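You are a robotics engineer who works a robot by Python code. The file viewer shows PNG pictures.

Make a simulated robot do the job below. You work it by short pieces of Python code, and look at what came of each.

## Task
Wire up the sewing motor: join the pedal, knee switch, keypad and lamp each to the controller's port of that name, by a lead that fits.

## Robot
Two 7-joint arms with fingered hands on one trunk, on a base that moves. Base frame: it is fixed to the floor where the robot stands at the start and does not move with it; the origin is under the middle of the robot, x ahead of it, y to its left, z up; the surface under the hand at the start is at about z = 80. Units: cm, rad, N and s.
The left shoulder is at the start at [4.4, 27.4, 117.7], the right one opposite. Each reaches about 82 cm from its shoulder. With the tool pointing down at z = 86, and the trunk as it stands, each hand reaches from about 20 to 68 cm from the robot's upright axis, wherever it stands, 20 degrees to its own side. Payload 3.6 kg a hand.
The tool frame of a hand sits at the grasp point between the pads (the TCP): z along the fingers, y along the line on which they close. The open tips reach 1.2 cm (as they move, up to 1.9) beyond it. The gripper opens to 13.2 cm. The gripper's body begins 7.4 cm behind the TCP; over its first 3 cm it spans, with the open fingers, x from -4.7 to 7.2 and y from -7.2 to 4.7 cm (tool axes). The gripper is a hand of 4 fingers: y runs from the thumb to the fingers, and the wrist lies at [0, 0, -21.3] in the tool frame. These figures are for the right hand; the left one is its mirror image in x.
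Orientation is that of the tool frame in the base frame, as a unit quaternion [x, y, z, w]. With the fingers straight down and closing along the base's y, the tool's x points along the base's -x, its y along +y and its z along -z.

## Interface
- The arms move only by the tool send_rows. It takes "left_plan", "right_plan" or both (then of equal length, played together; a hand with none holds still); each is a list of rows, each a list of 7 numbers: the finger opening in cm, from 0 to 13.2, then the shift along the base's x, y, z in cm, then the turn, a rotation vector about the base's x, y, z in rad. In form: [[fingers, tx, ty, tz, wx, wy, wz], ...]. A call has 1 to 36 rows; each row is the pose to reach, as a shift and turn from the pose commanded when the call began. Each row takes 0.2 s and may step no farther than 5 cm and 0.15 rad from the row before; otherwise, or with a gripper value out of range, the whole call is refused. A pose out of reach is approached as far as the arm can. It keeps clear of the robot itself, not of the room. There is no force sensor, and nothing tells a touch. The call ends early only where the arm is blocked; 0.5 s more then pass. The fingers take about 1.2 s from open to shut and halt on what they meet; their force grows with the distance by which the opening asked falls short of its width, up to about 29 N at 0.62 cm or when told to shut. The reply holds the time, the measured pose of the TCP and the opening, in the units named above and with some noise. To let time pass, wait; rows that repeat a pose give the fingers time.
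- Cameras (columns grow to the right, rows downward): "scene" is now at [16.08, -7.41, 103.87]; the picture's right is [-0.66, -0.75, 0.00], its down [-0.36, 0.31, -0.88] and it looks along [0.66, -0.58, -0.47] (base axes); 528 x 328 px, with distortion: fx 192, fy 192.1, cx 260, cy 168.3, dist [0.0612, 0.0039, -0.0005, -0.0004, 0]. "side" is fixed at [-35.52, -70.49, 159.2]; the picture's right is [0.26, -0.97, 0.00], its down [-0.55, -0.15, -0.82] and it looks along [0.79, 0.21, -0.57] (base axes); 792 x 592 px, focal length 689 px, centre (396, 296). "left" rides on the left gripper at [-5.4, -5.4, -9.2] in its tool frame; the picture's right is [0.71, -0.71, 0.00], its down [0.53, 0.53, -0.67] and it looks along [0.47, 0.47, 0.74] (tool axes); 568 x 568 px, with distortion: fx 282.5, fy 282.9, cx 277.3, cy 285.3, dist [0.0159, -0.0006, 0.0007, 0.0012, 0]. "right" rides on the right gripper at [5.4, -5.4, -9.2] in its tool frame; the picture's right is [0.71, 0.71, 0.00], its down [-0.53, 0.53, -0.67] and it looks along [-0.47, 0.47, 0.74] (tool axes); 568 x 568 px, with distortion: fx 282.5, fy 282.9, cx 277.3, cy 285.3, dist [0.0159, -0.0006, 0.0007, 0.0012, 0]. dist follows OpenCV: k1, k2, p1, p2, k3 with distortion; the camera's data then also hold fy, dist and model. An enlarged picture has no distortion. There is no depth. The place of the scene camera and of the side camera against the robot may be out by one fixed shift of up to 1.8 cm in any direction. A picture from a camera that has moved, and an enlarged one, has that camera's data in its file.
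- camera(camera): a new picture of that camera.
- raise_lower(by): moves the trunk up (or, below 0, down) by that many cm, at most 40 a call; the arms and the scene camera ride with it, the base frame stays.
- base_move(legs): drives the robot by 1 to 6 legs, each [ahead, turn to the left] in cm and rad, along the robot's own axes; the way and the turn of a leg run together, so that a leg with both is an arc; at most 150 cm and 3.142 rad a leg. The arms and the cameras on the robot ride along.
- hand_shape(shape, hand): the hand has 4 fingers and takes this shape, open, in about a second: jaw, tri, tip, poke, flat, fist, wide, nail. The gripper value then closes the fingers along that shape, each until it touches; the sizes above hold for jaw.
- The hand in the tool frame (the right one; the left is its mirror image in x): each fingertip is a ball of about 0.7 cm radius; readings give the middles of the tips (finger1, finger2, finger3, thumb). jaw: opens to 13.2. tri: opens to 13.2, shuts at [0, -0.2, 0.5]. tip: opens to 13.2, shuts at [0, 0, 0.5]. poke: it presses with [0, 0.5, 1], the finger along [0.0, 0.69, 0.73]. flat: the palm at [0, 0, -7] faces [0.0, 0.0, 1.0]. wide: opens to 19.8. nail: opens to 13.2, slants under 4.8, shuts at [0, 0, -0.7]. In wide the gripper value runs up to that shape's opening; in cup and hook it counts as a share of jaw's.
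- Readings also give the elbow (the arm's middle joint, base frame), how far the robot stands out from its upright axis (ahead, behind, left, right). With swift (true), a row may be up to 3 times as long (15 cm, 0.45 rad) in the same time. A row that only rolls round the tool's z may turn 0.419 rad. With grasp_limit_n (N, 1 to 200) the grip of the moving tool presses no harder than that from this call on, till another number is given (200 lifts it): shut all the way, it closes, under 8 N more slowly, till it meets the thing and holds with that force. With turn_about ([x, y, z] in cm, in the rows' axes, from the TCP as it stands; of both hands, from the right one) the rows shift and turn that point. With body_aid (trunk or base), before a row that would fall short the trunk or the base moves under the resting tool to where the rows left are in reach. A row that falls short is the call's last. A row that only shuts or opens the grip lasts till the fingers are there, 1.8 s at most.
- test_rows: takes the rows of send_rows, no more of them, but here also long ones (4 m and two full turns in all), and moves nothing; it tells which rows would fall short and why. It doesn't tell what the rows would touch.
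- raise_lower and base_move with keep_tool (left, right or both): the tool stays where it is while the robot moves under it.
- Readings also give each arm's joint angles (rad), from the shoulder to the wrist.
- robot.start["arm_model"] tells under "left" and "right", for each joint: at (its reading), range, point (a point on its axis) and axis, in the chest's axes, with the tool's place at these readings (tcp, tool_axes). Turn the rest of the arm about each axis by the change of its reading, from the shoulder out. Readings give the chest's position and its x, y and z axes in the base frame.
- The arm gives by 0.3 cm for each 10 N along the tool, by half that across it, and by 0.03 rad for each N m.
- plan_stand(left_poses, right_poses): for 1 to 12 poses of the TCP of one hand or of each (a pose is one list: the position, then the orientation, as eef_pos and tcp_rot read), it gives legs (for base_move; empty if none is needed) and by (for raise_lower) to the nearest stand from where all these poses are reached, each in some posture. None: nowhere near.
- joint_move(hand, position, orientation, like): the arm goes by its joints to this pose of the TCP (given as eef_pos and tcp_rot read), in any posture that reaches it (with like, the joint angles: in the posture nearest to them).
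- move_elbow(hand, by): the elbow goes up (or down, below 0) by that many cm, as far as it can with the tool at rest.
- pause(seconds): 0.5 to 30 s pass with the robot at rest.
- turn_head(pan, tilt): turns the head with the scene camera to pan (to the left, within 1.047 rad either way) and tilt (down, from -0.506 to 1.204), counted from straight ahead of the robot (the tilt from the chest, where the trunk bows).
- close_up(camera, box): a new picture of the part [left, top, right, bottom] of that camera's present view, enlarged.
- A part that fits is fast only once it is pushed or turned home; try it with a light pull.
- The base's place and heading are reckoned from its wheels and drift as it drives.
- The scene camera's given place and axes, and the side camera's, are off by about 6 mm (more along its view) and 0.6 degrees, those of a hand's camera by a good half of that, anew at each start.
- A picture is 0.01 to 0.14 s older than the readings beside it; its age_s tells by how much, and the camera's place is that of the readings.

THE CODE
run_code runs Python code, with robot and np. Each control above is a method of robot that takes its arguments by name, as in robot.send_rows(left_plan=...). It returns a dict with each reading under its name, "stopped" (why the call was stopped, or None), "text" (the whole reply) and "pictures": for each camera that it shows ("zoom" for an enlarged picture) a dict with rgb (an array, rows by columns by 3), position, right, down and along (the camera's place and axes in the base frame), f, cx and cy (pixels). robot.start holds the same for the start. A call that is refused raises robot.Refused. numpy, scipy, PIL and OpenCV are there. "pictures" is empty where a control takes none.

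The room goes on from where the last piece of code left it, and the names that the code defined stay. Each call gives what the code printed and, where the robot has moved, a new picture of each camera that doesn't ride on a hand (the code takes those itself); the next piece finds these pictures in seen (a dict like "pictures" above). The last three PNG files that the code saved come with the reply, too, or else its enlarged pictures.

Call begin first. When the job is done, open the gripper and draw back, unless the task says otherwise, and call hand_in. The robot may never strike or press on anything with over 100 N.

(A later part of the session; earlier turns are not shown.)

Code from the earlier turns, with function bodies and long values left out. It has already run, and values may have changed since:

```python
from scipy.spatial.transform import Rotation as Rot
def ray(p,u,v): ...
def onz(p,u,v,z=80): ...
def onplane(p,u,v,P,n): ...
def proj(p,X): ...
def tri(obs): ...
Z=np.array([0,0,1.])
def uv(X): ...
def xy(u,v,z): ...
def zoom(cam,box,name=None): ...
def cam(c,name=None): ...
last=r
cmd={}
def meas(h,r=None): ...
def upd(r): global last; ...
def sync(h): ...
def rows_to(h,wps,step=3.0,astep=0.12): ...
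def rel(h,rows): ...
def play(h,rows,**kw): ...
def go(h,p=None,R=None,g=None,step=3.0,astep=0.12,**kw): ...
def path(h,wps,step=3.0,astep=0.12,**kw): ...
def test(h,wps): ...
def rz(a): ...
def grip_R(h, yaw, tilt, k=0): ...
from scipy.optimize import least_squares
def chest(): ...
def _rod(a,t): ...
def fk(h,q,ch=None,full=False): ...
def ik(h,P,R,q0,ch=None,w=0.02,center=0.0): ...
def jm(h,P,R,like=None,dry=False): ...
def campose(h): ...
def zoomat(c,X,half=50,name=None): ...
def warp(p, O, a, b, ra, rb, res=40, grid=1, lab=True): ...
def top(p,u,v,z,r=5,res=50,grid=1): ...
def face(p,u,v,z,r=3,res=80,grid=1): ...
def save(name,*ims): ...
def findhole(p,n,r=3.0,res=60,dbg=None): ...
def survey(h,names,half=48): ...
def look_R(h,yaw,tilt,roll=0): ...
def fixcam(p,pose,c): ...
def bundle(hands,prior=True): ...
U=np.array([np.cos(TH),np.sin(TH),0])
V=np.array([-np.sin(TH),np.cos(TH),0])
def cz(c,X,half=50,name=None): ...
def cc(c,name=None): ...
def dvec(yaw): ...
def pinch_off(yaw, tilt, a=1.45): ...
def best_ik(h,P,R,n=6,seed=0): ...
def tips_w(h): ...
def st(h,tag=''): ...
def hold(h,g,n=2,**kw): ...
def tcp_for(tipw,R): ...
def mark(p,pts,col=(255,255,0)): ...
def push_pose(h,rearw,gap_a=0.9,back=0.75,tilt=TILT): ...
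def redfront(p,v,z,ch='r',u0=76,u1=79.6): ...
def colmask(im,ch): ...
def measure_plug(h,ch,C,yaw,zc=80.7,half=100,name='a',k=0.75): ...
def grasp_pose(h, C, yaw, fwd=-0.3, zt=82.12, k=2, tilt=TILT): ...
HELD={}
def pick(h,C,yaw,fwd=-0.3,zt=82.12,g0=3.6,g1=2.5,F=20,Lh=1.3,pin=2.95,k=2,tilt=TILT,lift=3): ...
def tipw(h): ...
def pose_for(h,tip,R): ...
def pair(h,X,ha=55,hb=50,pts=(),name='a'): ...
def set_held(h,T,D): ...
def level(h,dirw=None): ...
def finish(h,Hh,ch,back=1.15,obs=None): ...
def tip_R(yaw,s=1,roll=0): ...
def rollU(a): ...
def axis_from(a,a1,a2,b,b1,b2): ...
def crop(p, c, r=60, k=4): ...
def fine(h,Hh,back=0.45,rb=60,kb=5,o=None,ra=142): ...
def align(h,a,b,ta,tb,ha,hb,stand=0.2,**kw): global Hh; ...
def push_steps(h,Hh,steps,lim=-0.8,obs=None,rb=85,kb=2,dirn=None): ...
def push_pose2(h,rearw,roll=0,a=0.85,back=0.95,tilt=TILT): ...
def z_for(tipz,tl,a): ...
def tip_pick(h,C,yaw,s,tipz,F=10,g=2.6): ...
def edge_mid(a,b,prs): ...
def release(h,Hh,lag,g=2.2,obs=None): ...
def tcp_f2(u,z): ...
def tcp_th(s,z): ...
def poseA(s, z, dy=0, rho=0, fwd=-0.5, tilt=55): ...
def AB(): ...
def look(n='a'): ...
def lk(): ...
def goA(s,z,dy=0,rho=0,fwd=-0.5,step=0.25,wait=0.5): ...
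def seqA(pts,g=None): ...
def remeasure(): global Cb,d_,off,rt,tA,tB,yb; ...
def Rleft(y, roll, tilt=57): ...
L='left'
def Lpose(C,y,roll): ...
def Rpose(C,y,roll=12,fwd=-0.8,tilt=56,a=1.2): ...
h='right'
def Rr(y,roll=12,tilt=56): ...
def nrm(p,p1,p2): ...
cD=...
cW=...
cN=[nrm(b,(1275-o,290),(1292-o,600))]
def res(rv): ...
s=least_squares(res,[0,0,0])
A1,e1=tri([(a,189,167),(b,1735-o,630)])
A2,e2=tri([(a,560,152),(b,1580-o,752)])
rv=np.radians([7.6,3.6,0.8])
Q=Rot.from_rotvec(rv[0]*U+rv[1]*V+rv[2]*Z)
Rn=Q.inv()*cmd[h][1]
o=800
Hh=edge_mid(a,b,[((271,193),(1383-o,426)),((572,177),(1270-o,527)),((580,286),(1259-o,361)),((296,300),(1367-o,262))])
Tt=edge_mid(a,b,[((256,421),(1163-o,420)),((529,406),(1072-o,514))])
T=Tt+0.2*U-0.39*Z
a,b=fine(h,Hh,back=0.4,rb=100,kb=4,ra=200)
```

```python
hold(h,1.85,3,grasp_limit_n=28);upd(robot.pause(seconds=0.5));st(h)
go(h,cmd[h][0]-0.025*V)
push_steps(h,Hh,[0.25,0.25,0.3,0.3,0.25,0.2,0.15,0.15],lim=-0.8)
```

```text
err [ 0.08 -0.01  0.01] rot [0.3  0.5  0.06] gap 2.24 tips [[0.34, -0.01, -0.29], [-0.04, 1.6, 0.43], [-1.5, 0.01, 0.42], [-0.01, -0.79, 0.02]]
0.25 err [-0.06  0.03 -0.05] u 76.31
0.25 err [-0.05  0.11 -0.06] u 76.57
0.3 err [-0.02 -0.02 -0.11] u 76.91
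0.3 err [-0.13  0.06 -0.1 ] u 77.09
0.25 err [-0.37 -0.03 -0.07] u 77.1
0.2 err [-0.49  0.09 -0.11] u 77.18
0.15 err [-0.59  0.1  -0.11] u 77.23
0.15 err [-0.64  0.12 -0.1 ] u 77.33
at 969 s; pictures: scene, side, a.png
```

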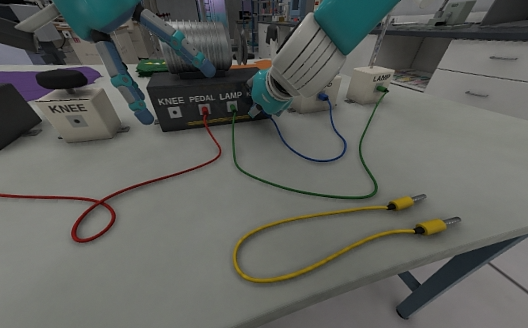

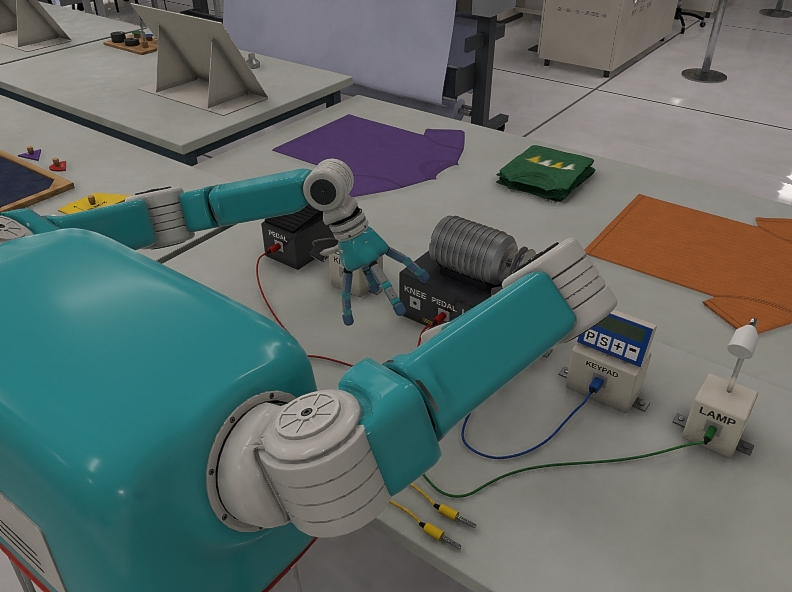

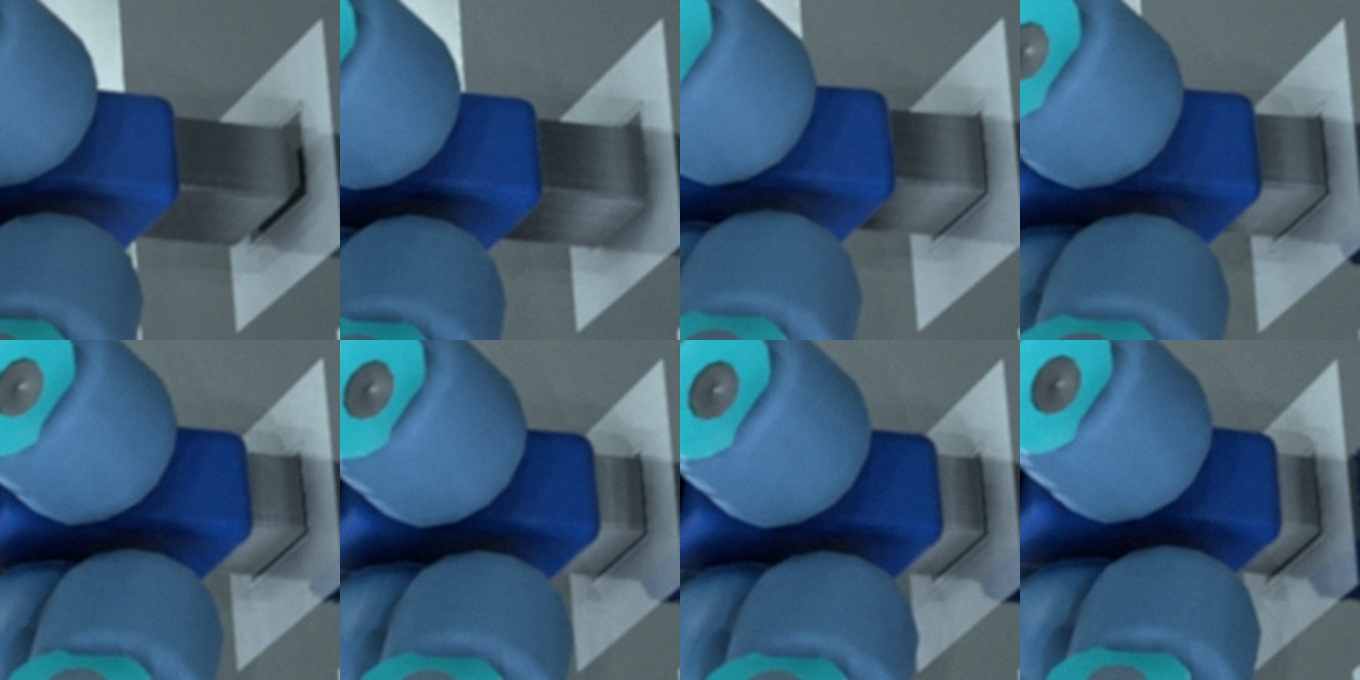

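```python
push_steps(h,Hh,[0.12,0.12,0.12,0.12],lim=-0.85);st(h)
```

```text
0.12 err [-0.54  0.06 -0.14] u 77.55
0.12 err [-0.44  0.1  -0.04] u 77.77
0.12 err [-0.52  0.1  -0.04] u 77.81
0.12 err [-0.64  0.1  -0.04] u 77.81
 err [-0.64  0.1  -0.04] rot [0.52 0.87 0.37] gap 2.25 tips [[0.25, 0.04, -0.28], [0.0, 1.74, 0.43], [-1.53, 0.0, 0.32], [-0.01, -0.79, 0.02]]
at 972 s; pictures: scene, side, a.png
```

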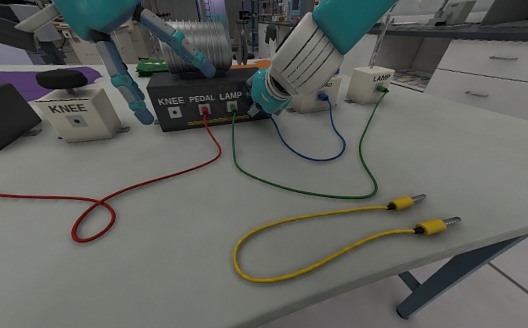

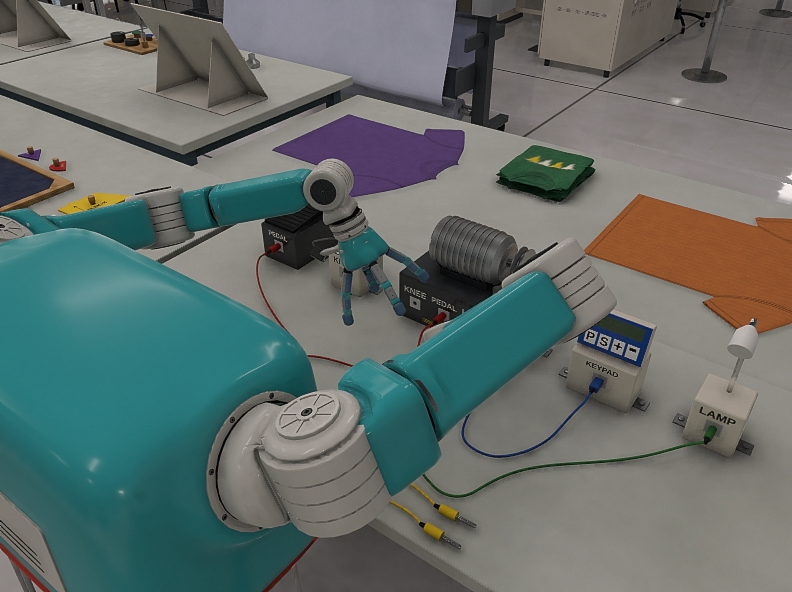

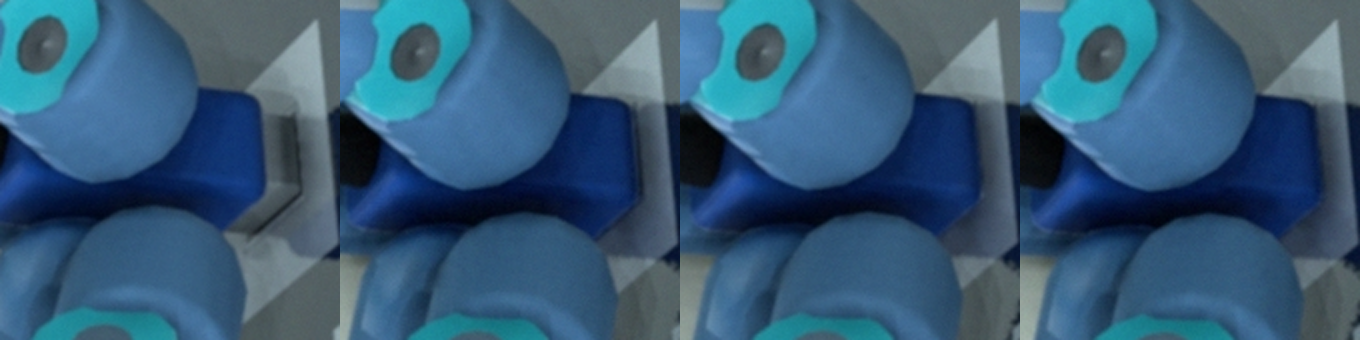

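```python
push_steps(h,Hh,[0.15],lim=-0.85)
X=Hh-1.2*U;ims=[]
go(h,cmd[h][0]-0.75*U,step=0.3)
hold(h,1.85,3,grasp_limit_n=5)
go(h,cmd[h][0]-0.3*U,step=0.15);upd(robot.pause(seconds=0.5));st(h,'pull')
b=cz(L,X,48);ims.append(crop(b,proj(b,X),85,3)['rgb'])
hold(h,1.85,3,grasp_limit_n=1)
P,R=cmd[h][:2]
play(h,[(P-0.15*U,R,2.8),(P-0.4*U,R,2.8),(P-0.6*U,R,2.8)]);upd(robot.pause(seconds=1.2));st(h)
hold(h,3.7,2,grasp_limit_n=30)
go(h,cmd[h][0]-1.5*U+0.5*Z,step=0.7);go(h,cmd[h][0]-3*U+3*Z,step=1.2)
b=cz(L,X,48);ims.append(crop(b,proj(b,X),85,3)['rgb']);a=cz(h,X,55);save('a',*ims,a['rgb'])
```

```text
0.15 err [-0.68  0.09 -0.07] u 77.92
pull err [0.13 0.12 0.  ] rot [0.21 0.35 0.07] gap 2.25 tips [[1.03, 0.0, 0.24], [-0.04, 1.74, 0.4], [-1.69, -0.02, 0.34], [0.0, -1.32, 0.26]]
 err [-0.07 -0.05 -0.04] rot [0.22 0.33 0.26] gap 2.76 tips [[2.09, -0.04, 0.5], [0.01, 2.06, 0.5], [-2.02, -0.02, 0.46], [-0.04, -2.13, 0.5]]
at 982 s; pictures: scene, side, a.png
```

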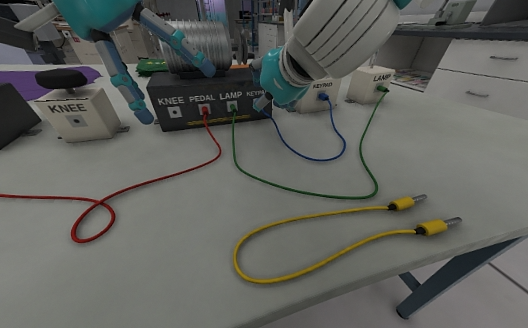

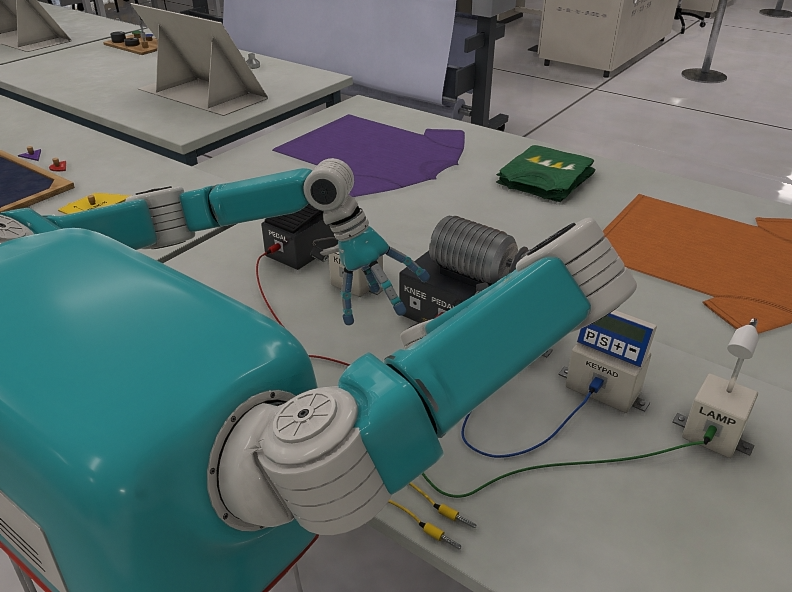

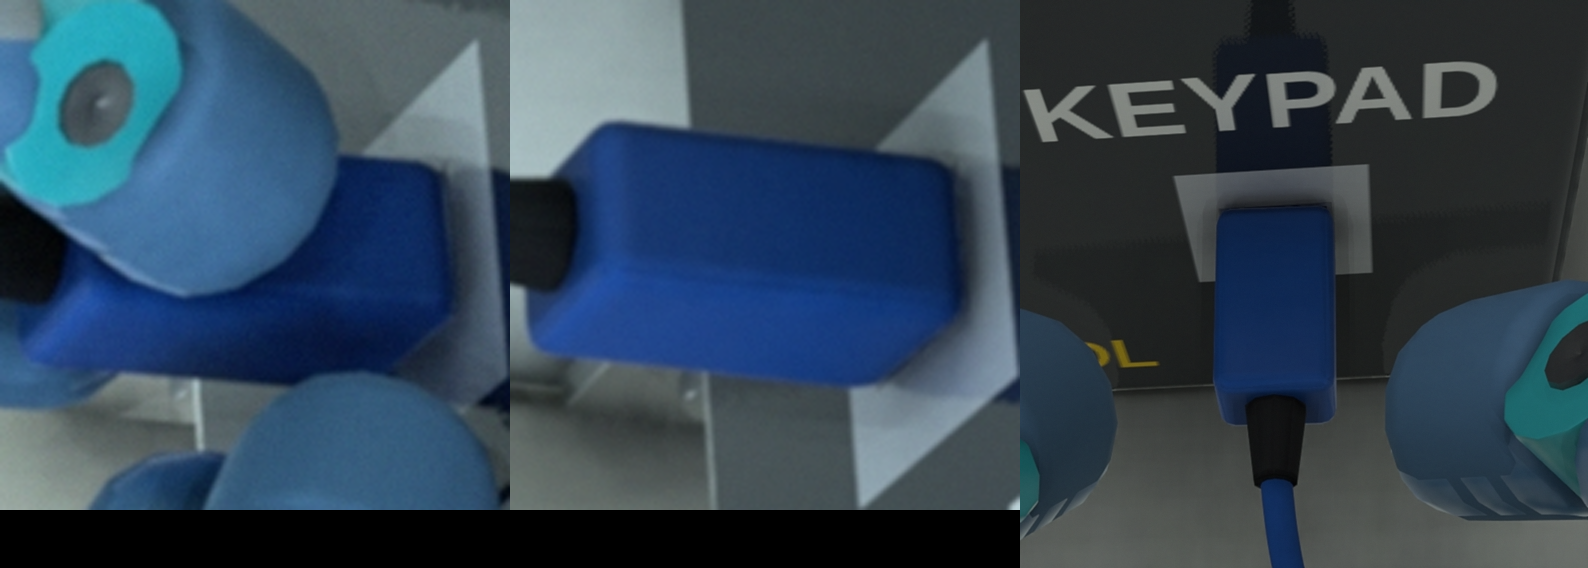

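```python
go(h,xy(66,-38,98),grip_R(h,0,45,2),g=6)
go(L,xy(62,8,102),grip_R(L,-60,20,0))
print(last['right_joint angles'])
qn=np.array(last['right_joint angles'])
for s_ in (1,-1):
    for q,m in best_ik(h,xy(46.5,-50,81.4),tip_R(-90,s_),n=8):
        print('tip',s_,q,round(m,2));qq=q
        for t in np.linspace(0,1,5)[1:]:
            qq,e,mm=ik(h,xy(46.5+19.5*t,-50+40*t,81.4+4*np.sin(np.pi*t)),tip_R(-90+95*t,s_),qq,w=0.05,center=0.1)
        print('     end',qq,round(e,2),round(mm,2))
P,R=grasp_pose(h,xy(42.5,-50,80.67),-90,fwd=-0.5,tilt=52)
for q,m in best_ik(h,P,R,n=10): print('tilt',q,round(m,2))
sc=cc('scene');save('a',top(sc,56,-30,80.3,28,14,5))
```

```text
[2.135, 0.848, -2.136, 2.206, 0.843, -0.995, -1.806]
tip 1 [ 1.09  1.28 -1.46  2.36 -1.93  1.25  1.36] 0.16
     end [ 1.59 -0.35 -1.54  0.2  -1.41  1.31 -0.83] 0.84 0.06
tip 1 [ 1.12  1.28 -1.49  2.36  1.21 -1.24 -1.77] 0.16
     end [ 1.79  0.02 -1.91  1.21  1.57 -0.86 -3.  ] 8.04 0.0
tip -1 [ 1.07  1.28 -1.43  2.36  1.21 -1.27  1.36] 0.16
     end [ 1.58 -0.35 -1.5   0.2   1.68 -1.32 -0.83] 0.83 0.06
tip -1 [ 1.14  1.28 -1.51  2.36 -1.93  1.23 -1.77] 0.16
     end [ 1.79  0.02 -1.91  1.21 -1.57  0.86 -3.  ] 8.04 0.0
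tilt [ 1.71  0.38 -2.19  2.14  1.6  -1.55 -0.34] 0.38
tilt [ 1.74  0.36 -2.22  2.13 -1.52  1.5   2.8 ] 0.21
tilt [-0.16 -0.34 -0.46  2.1   1.7   1.98  0.49] 0.03
tilt [-0.15 -0.33 -0.47  2.11 -1.43 -1.99 -2.65] 0.01
at 986 s; pictures: scene, side, a.png
```

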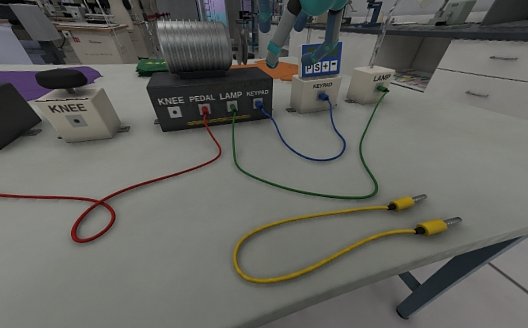

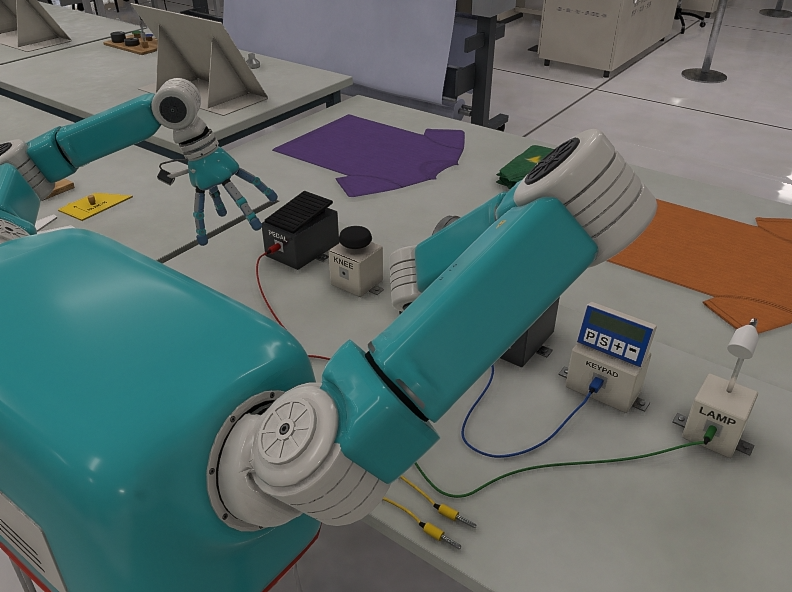

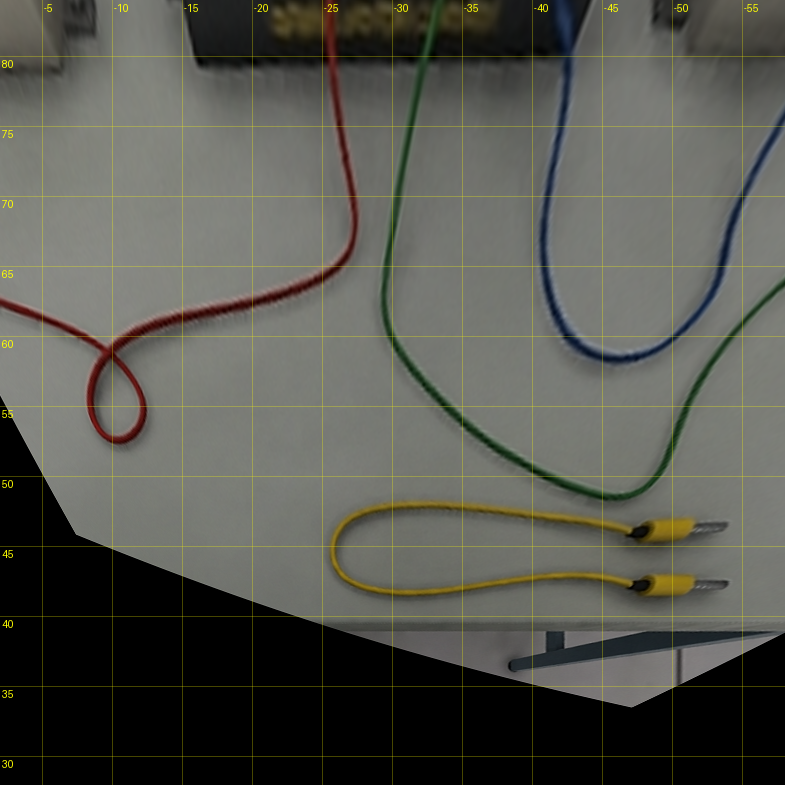

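```python
qY=np.array([1.71,0.38,-2.19,2.14,1.6,-1.55,-0.34])
def chain(h,q,wps,tilt=52):
    for (u_,v_,z_,y) in wps:
        P,R=grasp_pose(h,xy(u_,v_,80.67),y,fwd=-0.5,zt=z_+1.45,tilt=tilt)
        q,e,m=ik(h,P,R,q,w=0.03,center=0.2);print((u_,v_,z_,y),q,round(e,2),round(m,2))
    return q
chain(h,qY,[(46.3,-48.5,85,-90),(46.3,-48.5,80.7,-90),(53,-44,86,-70),(60,-35,86,-45),(64,-25,86,-25),(66,-15,85,-5),(66,-12,80.7,0)])
print()
chain(h,qY,[(42.3,-48.5,80.7,-90),(52,-44,86,-70),(60,-35,86,-45),(66,-25,86,-20),(72,-19,85,-5),(78,-18.2,84.4,0)])
print()
for y in (10,0,-15):
    P,R=grasp_pose(L,xy(66,-12,80.67),y,fwd=-0.5,tilt=52)
    for q,m in best_ik(L,P,R,n=8)[:3]: print('left',y,q,round(m,2))
P,R=grasp_pose(L,xy(78,-0.9,80.67),0,fwd=-0.5,zt=85.9,tilt=52)
for q,m in best_ik(L,P,R,n=8)[:3]: print('left knee',q,round(m,2))
```

```text
(46.3, -48.5, 85, -90) [ 1.84  0.43 -2.15  2.09  1.71 -1.56 -0.5 ] 0.0 0.42
(46.3, -48.5, 80.7, -90) [ 1.72  0.38 -2.16  2.    1.63 -1.57 -0.48] 0.0 0.4
(53, -44, 86, -70) [ 1.93  0.33 -2.14  2.    1.56 -1.56 -0.77] 0.0 0.43
(60, -35, 86, -45) [ 1.92  0.21 -2.07  1.84  1.29 -1.55 -1.1 ] 0.0 0.46
(64, -25, 86, -25) [ 1.85  0.12 -1.95  1.65  1.05 -1.52 -1.43] 0.0 0.49
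(66, -15, 85, -5) [ 1.69  0.03 -1.79  1.46  0.75 -1.42 -1.79] 0.0 0.44
(66, -12, 80.7, 0) [ 1.49 -0.04 -1.73  1.31  0.55 -1.39 -1.94] 0.0 0.36

(42.3, -48.5, 80.7, -90) [ 1.72  0.34 -2.17  2.11  1.64 -1.54 -0.34] 0.0 0.39
(52, -44, 86, -70) [ 1.93  0.31 -2.14  2.03  1.57 -1.56 -0.73] 0.0 0.42
(60, -35, 86, -45) [ 1.92  0.21 -2.07  1.84  1.29 -1.55 -1.1 ] 0.0 0.46
(66, -25, 86, -20) [ 1.8   0.18 -1.92  1.66  0.93 -1.49 -1.53] 0.0 0.52
(72, -19, 85, -5) [ 1.61  0.16 -1.76  1.4   0.67 -1.32 -1.93] 0.0 0.57
(78, -18.2, 84.4, 0) [ 1.54  0.14 -1.69  1.14  0.63 -1.11 -2.17] 0.0 0.54

left 10 [ 1.45  0.48 -1.85  1.88  0.45 -1.52 -1.71] 0.49
left 10 [ 1.67  0.38 -2.08  1.87 -2.56  1.39  1.66] 0.31
left 10 [ 0.19 -0.21 -0.46  1.85 -0.66 -1.32  2.95] 0.05
left 0 [ 1.34  0.59 -1.76  1.95  0.28 -1.42 -1.91] 0.56
left 0 [ 0.16 -0.15 -0.43  1.92 -0.47 -1.26  2.77] 0.24
left 0 [ 1.59  0.5  -2.03  1.94 -2.75  1.33  1.51] 0.11
left -15 [ 1.3   0.73 -1.75  2.01  0.16 -1.17 -2.08] 0.5
left -15 [ 0.17 -0.05 -0.37  1.98 -0.14 -1.21  2.51] 0.35
left knee [ 1.39  0.87 -1.72  1.72  0.39 -0.96 -2.15] 0.79
left knee [ 0.48 -0.03 -0.01  1.69 -0.14 -1.22  2.51] 0.37
left knee [ 1.27  0.88 -1.55  1.72 -2.76  1.    0.86] 0.1
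at 986 s; pictures: none, as the robot has not moved
```

```python
for (u_,v_,z_,y) in [(61,-37,93,-40),(53,-44,90,-70),(46.4,-48.3,85.2,-90)]:
    P,R=grasp_pose(h,xy(u_,v_,80.67),y,fwd=-0.5,zt=z_+1.45,tilt=52)
    go(h,P,R,6);print(last['right_joint angles'])
upd(robot.pause(seconds=0.8))
C1,y1=measure_plug(h,'y',xy(46.4,-48.3,80.7),-90,zc=80.7,half=100,name='b')
```

```text
[2.04, 0.417, -2.004, 2.019, 1.271, -1.564, -1.223]
[1.939, 0.445, -2.019, 2.072, 1.567, -1.686, -0.806]
[1.789, 0.476, -2.075, 2.1, 1.679, -1.648, -0.492]
centre [ 45.81 -47.61] yaw -87.1 len 2.73 wid 1.4
at 991 s; pictures: scene, side, b.png
```

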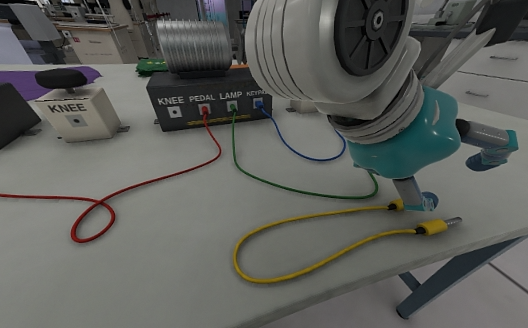

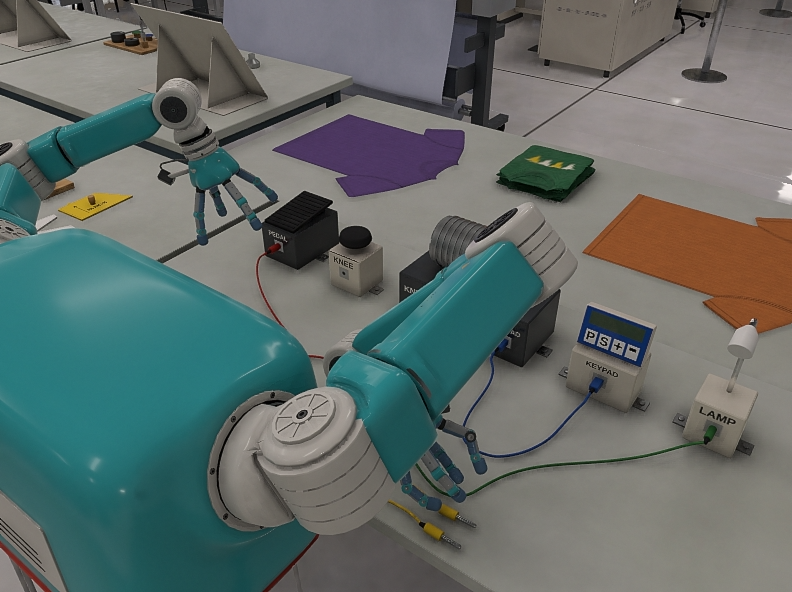

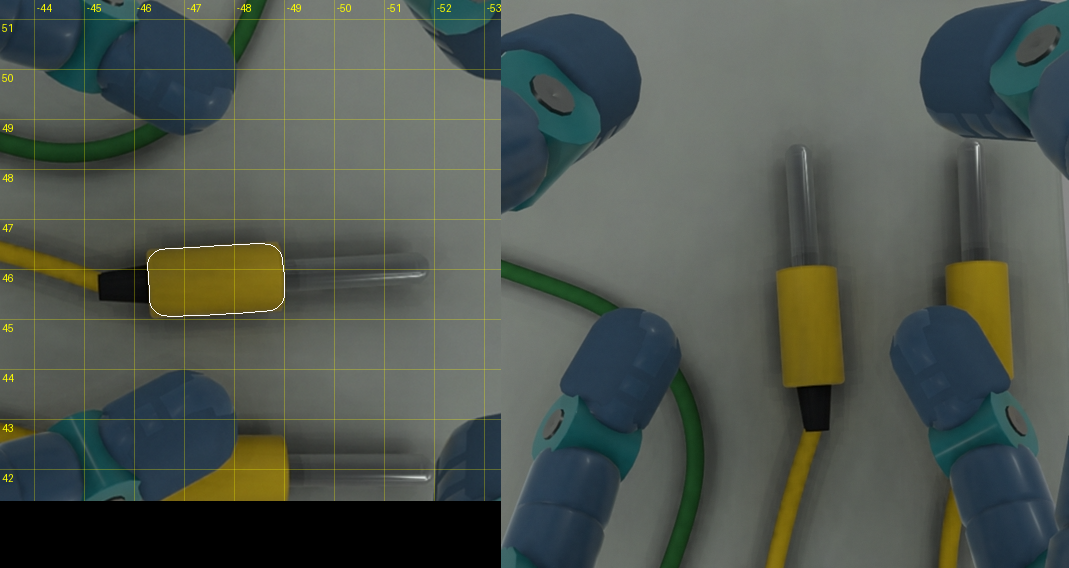

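```python
C1[2]=80.67
pick(h,C1,y1,fwd=0.0,zt=82.22,g0=2.9,g1=2.4,F=14,pin=2.95,tilt=52,lift=3)
```

```text
pre err [-0.11  0.01  0.05] rot [ 0.19  0.19 -0.17] gap 2.45 tips [[1.78, -0.03, 0.59], [0.05, 1.92, 0.5], [-1.86, -0.03, 0.54], [0.01, -1.89, 0.53]]
[82.92 80.93 80.91 82.99]
shut err [-0.11  0.01  0.05] rot [ 0.19  0.19 -0.17] gap 0.04 tips [[0.18, 0.06, 0.81], [-0.02, 1.33, 0.56], [-1.57, -0.04, 0.48], [0.03, -0.72, 0.65]]
up err [0.1  0.08 0.02] rot [ 0.45  0.11 -0.21] gap 0.04 tips [[0.18, 0.06, 0.81], [-0.02, 1.33, 0.56], [-1.57, -0.04, 0.48], [0.03, -0.72, 0.65]]
at 1000 s; pictures: scene, side, a.png
```

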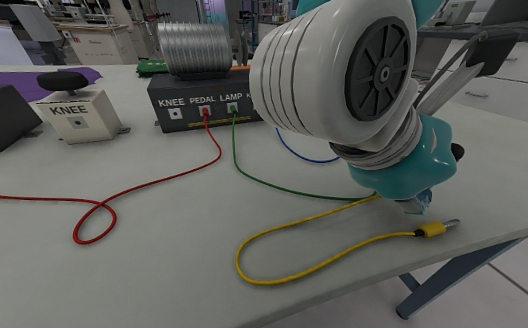

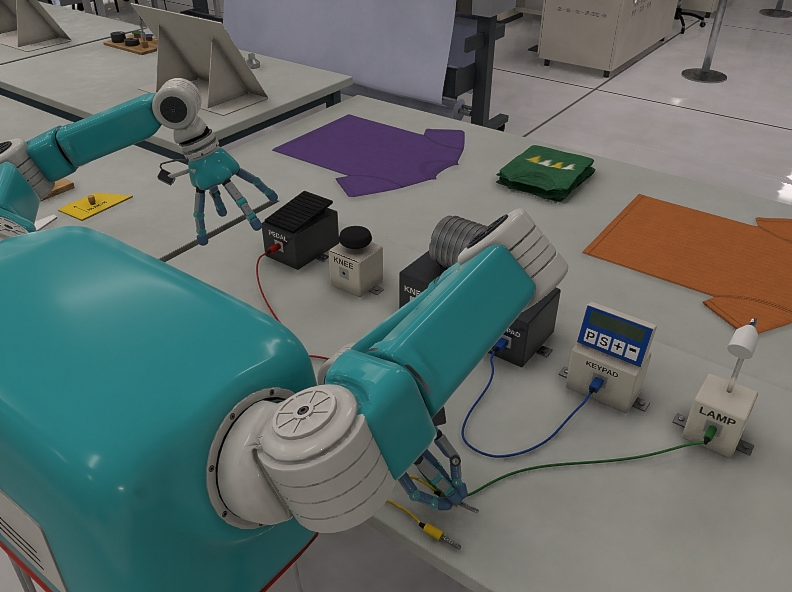

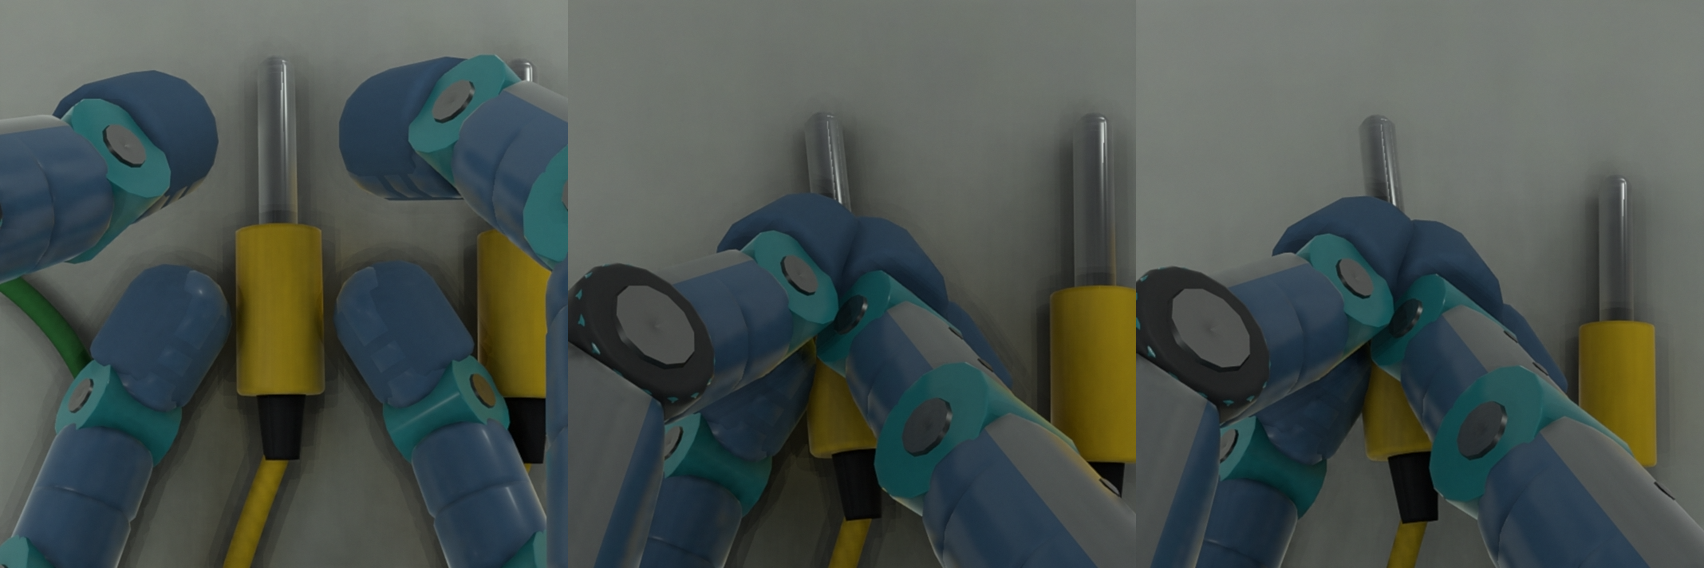

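```python
def carry(h,wps,fwd=0.0,tilt=52):
    for (u_,v_,z_,y) in wps:
        P,R=grasp_pose(h,xy(u_,v_,80.67),y,fwd=fwd,zt=z_+1.5,tilt=tilt)
        go(h,P,R,step=1.5,astep=0.08)
    print(last[h+'_joint angles'],last[h+'_finger_gap'])
carry(h,[(47,-47.5,86,-85),(54,-46,86.5,-68),(61.5,-40,86.5,-48),(66,-31,86.5,-25),(67,-22,86,-8),(66.8,-13,83.5,3)])
upd(robot.pause(seconds=0.6));r_=cc(h);save('a',r_['rgb'])
```

```text
[1.745, -0.005, -1.93, 1.401, 0.764, -1.204, -1.789] 0.0
at 1010 s; pictures: scene, side, a.png
```

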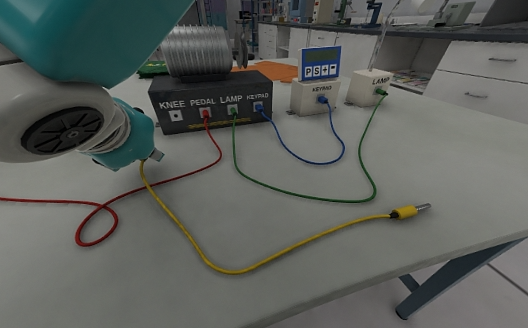

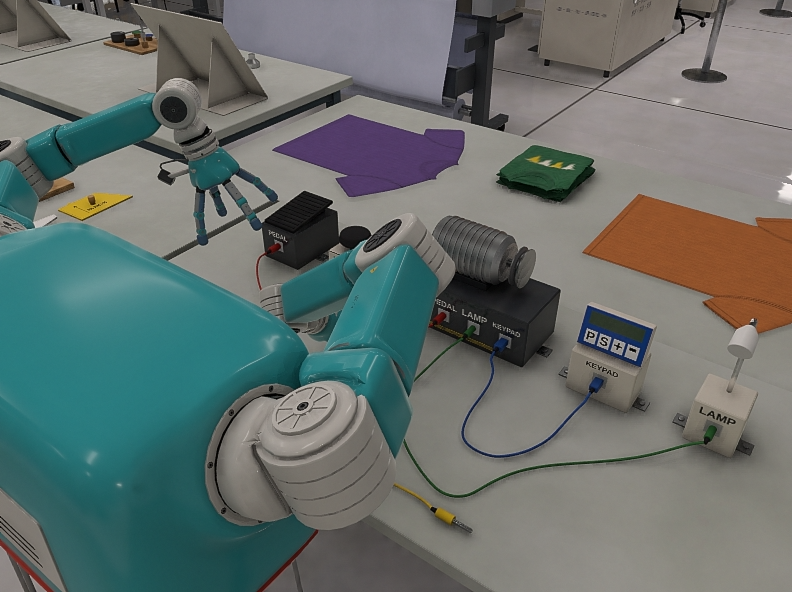

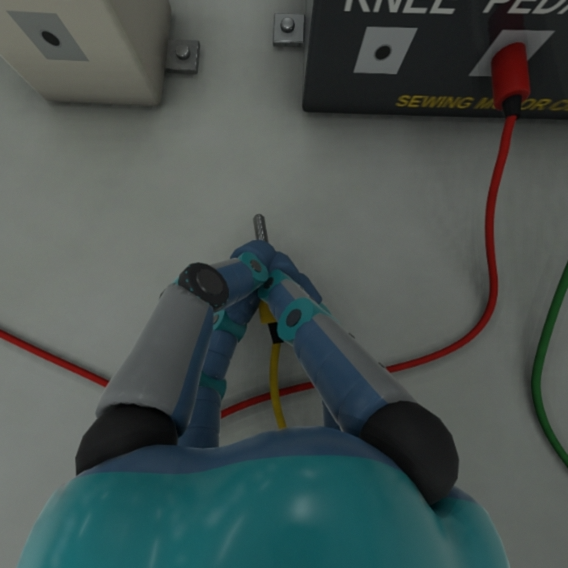

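```python
carry(h,[(66.8,-12.5,81.5,0)]);go(h,cmd[h][0]+(82.2-cmd[h][0][2])*Z,step=0.3);upd(robot.pause(seconds=0.6));st(h)
hold(h,0,3,grasp_limit_n=2);hold(h,2.5,4);upd(robot.pause(seconds=1.5));a=cz(h,xy(67.5,-12.5,80.7),90)
hold(h,3.4,3,grasp_limit_n=30);upd(robot.pause(seconds=1.0))
go(h,cmd[h][0]+4*Z,g=5,step=1.0);upd(robot.pause(seconds=1.0))
C1,y1=measure_plug(h,'y',xy(66.8,-12.5,80.7),5,zc=80.7,half=100,name='b');save('a',a['rgb'])
```

```text
[1.588, -0.04, -1.833, 1.299, 0.658, -1.292, -1.869] 0.0
 err [-0.1   0.11  0.13] rot [0.22 0.23 0.11] gap 0.0 tips [[-0.08, -0.09, 0.67], [0.0, 1.15, 0.39], [-1.68, 0.01, 0.54], [0.03, -0.72, 0.65]]
centre [ 66.68 -12.73] yaw 16.0 len 2.75 wid 1.38
at 1022 s; pictures: scene, side, b.png, a.png
```

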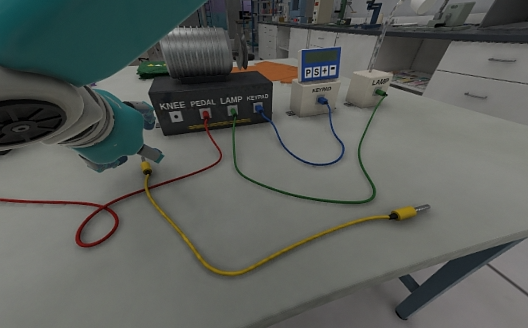

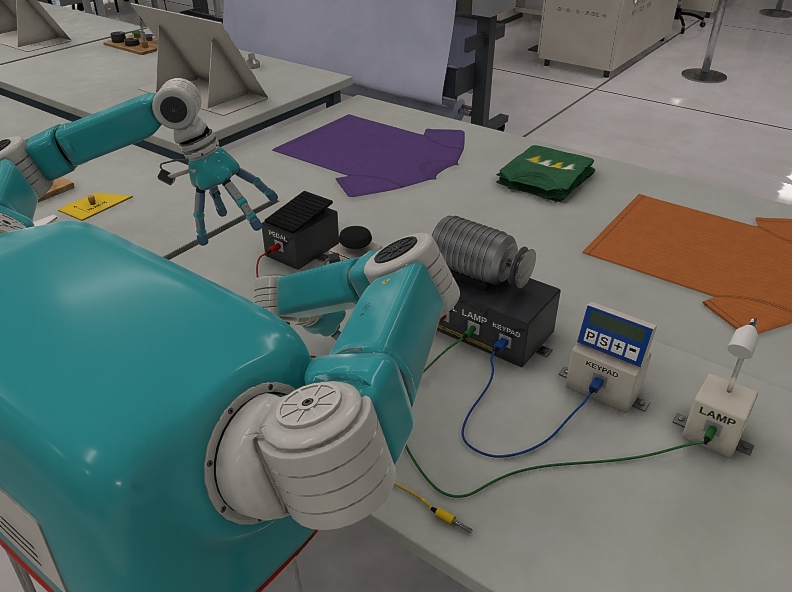

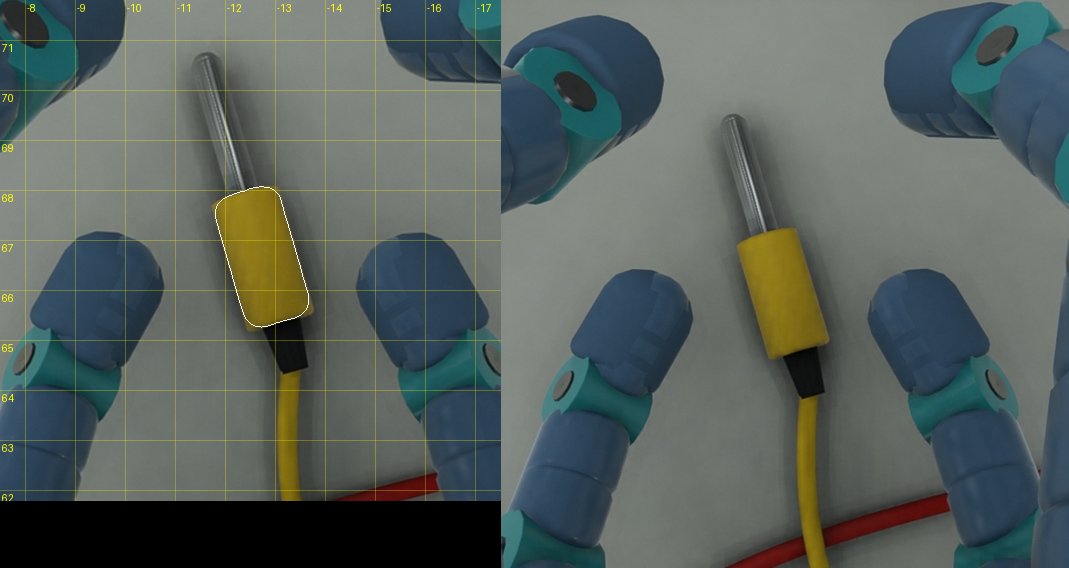

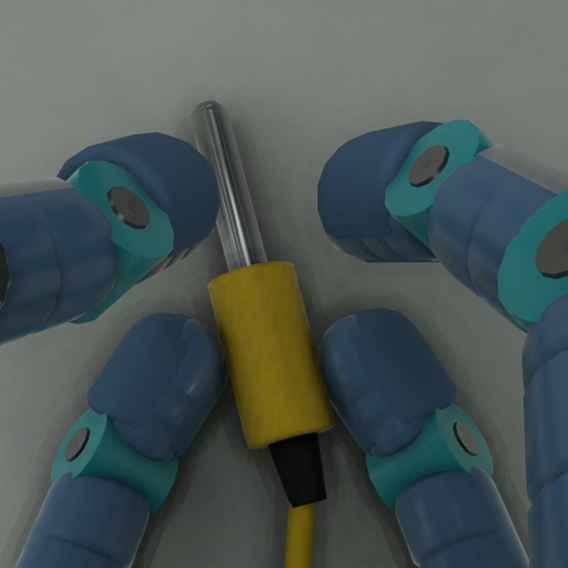

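```python
go(h,cmd[h][0]+4*Z,g=5)
for (u_,v_,z_,y) in [(65,-25,91,-20),(60,-36,91,-45),(53,-44,89,-70),(44.5,-47.7,85.2,-90)]:
    P,R=grasp_pose(h,xy(u_,v_,80.67),y,fwd=-0.5,zt=z_+1.45,tilt=52)
    go(h,P,R,6)
print(last['right_joint angles']);upd(robot.pause(seconds=0.8))
C2,y2=measure_plug(h,'y',xy(44.5,-47.7,80.7),-90,zc=80.7,half=100,name='b')
```

```text
[1.728, 0.463, -2.032, 2.135, 1.665, -1.695, -0.41]
centre [ 45.03 -47.57] yaw -89.0 len 2.74 wid 1.4
at 1028 s; pictures: scene, side, b.png
```

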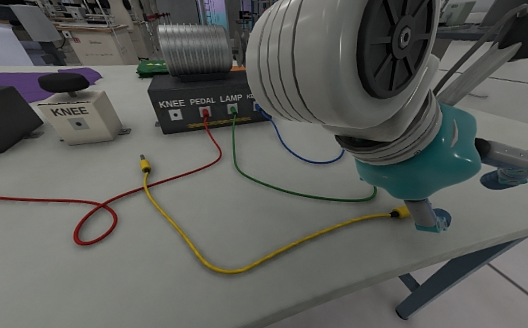

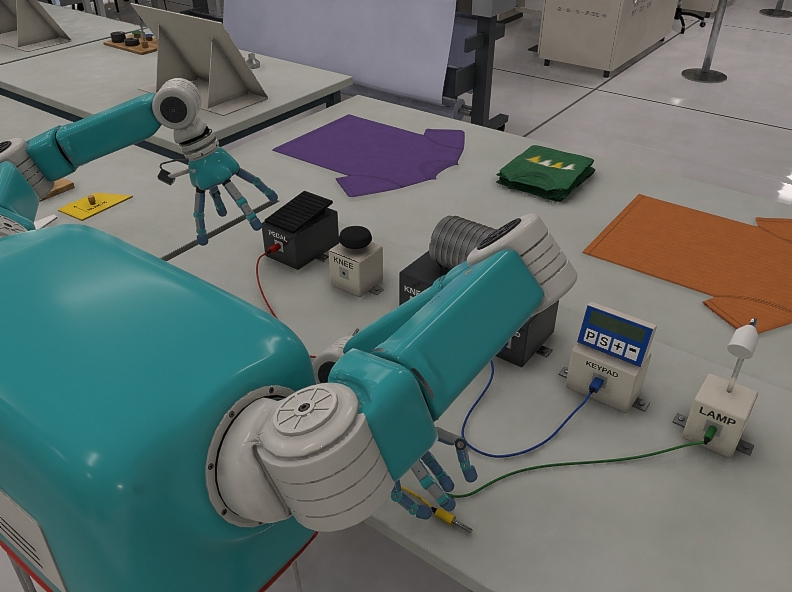

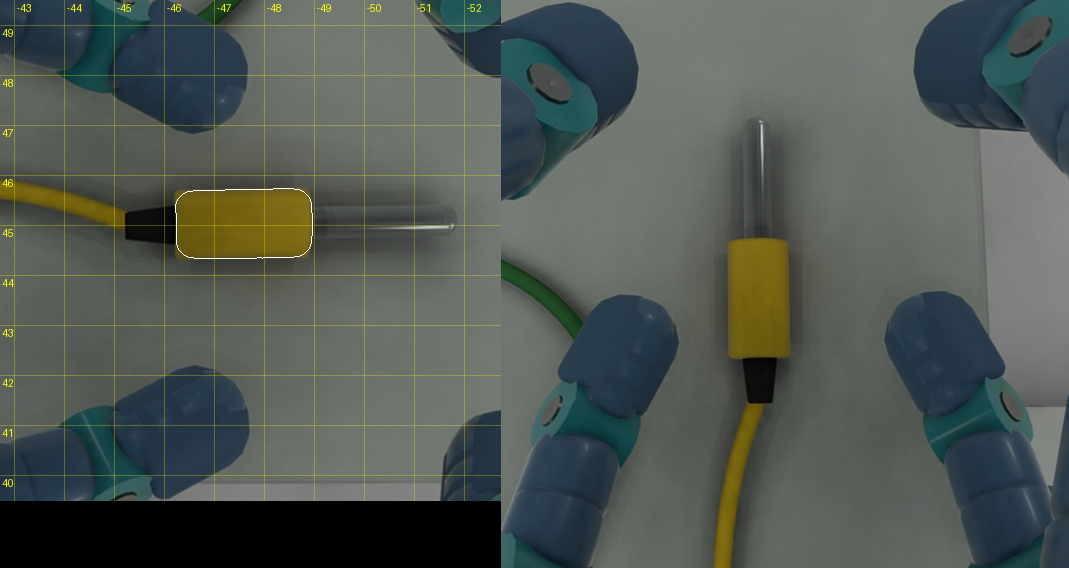

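```python
def pick2(h,C,yaw,fwd=-0.7,zt=82.08,g0=3.3,g1=2.5,gs=1.5,F=22,tilt=56,lift=2.5,pin=2.95):
    P,R=grasp_pose(h,C,yaw,fwd,zt,2,tilt)
    go(h,P+[0,0,2.0],R,g0,step=1.5,grasp_limit_n=30);upd(robot.pause(seconds=0.6))
    e=meas(h)[0]-cmd[h][0];P=P-0.7*e*[1,1,0]
    go(h,P+[0,0,0.4],step=0.8);upd(robot.pause(seconds=0.5))
    hold(h,g1,3);go(h,P);upd(robot.pause(seconds=0.5));st(h,'pre');print(tips_w(h)[:,2])
    a=cz(h,C,90)
    hold(h,gs,4,grasp_limit_n=F);upd(robot.pause(seconds=0.5));st(h,'shut')
    Pm,Rm=meas(h);HELD[h]=(Rm.inv().apply(C+(1.3+pin)*dvec(yaw)-Pm),Rm.inv().apply(dvec(yaw)))
    b=cz(h,C+dvec(yaw),90)
    go(h,P+[0,0,lift],step=0.8);st(h,'up')
    c=cz(h,C+dvec(yaw)+[0,0,lift],90)
    save('a',a['rgb'],b['rgb'],c['rgb'])
C2[2]=80.67
pick2(h,C2,y2)
```

```text
pre err [-0.03 -0.03  0.74] rot [-0.53 -0.35 -0.07] gap 2.48 tips [[1.91, -0.02, 0.51], [0.01, 1.9, 0.46], [-1.08, 0.04, 0.17], [0.04, -1.9, 0.47]]
[83.66 81.44 82.07 83.71]
shut err [-0.08  0.05  0.09] rot [ 0.27  0.18 -0.16] gap 1.48 tips [[1.35, 0.02, 0.57], [0.09, 1.61, 0.62], [-1.54, -0.08, 0.64], [0.04, -1.38, 0.48]]
up err [-0.04  0.1   0.04] rot [ 0.27  0.18 -0.16] gap 1.45 tips [[1.35, 0.02, 0.57], [0.09, 1.61, 0.62], [-1.54, -0.08, 0.64], [0.04, -1.38, 0.48]]
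at 1037 s; pictures: scene, side, a.png
```

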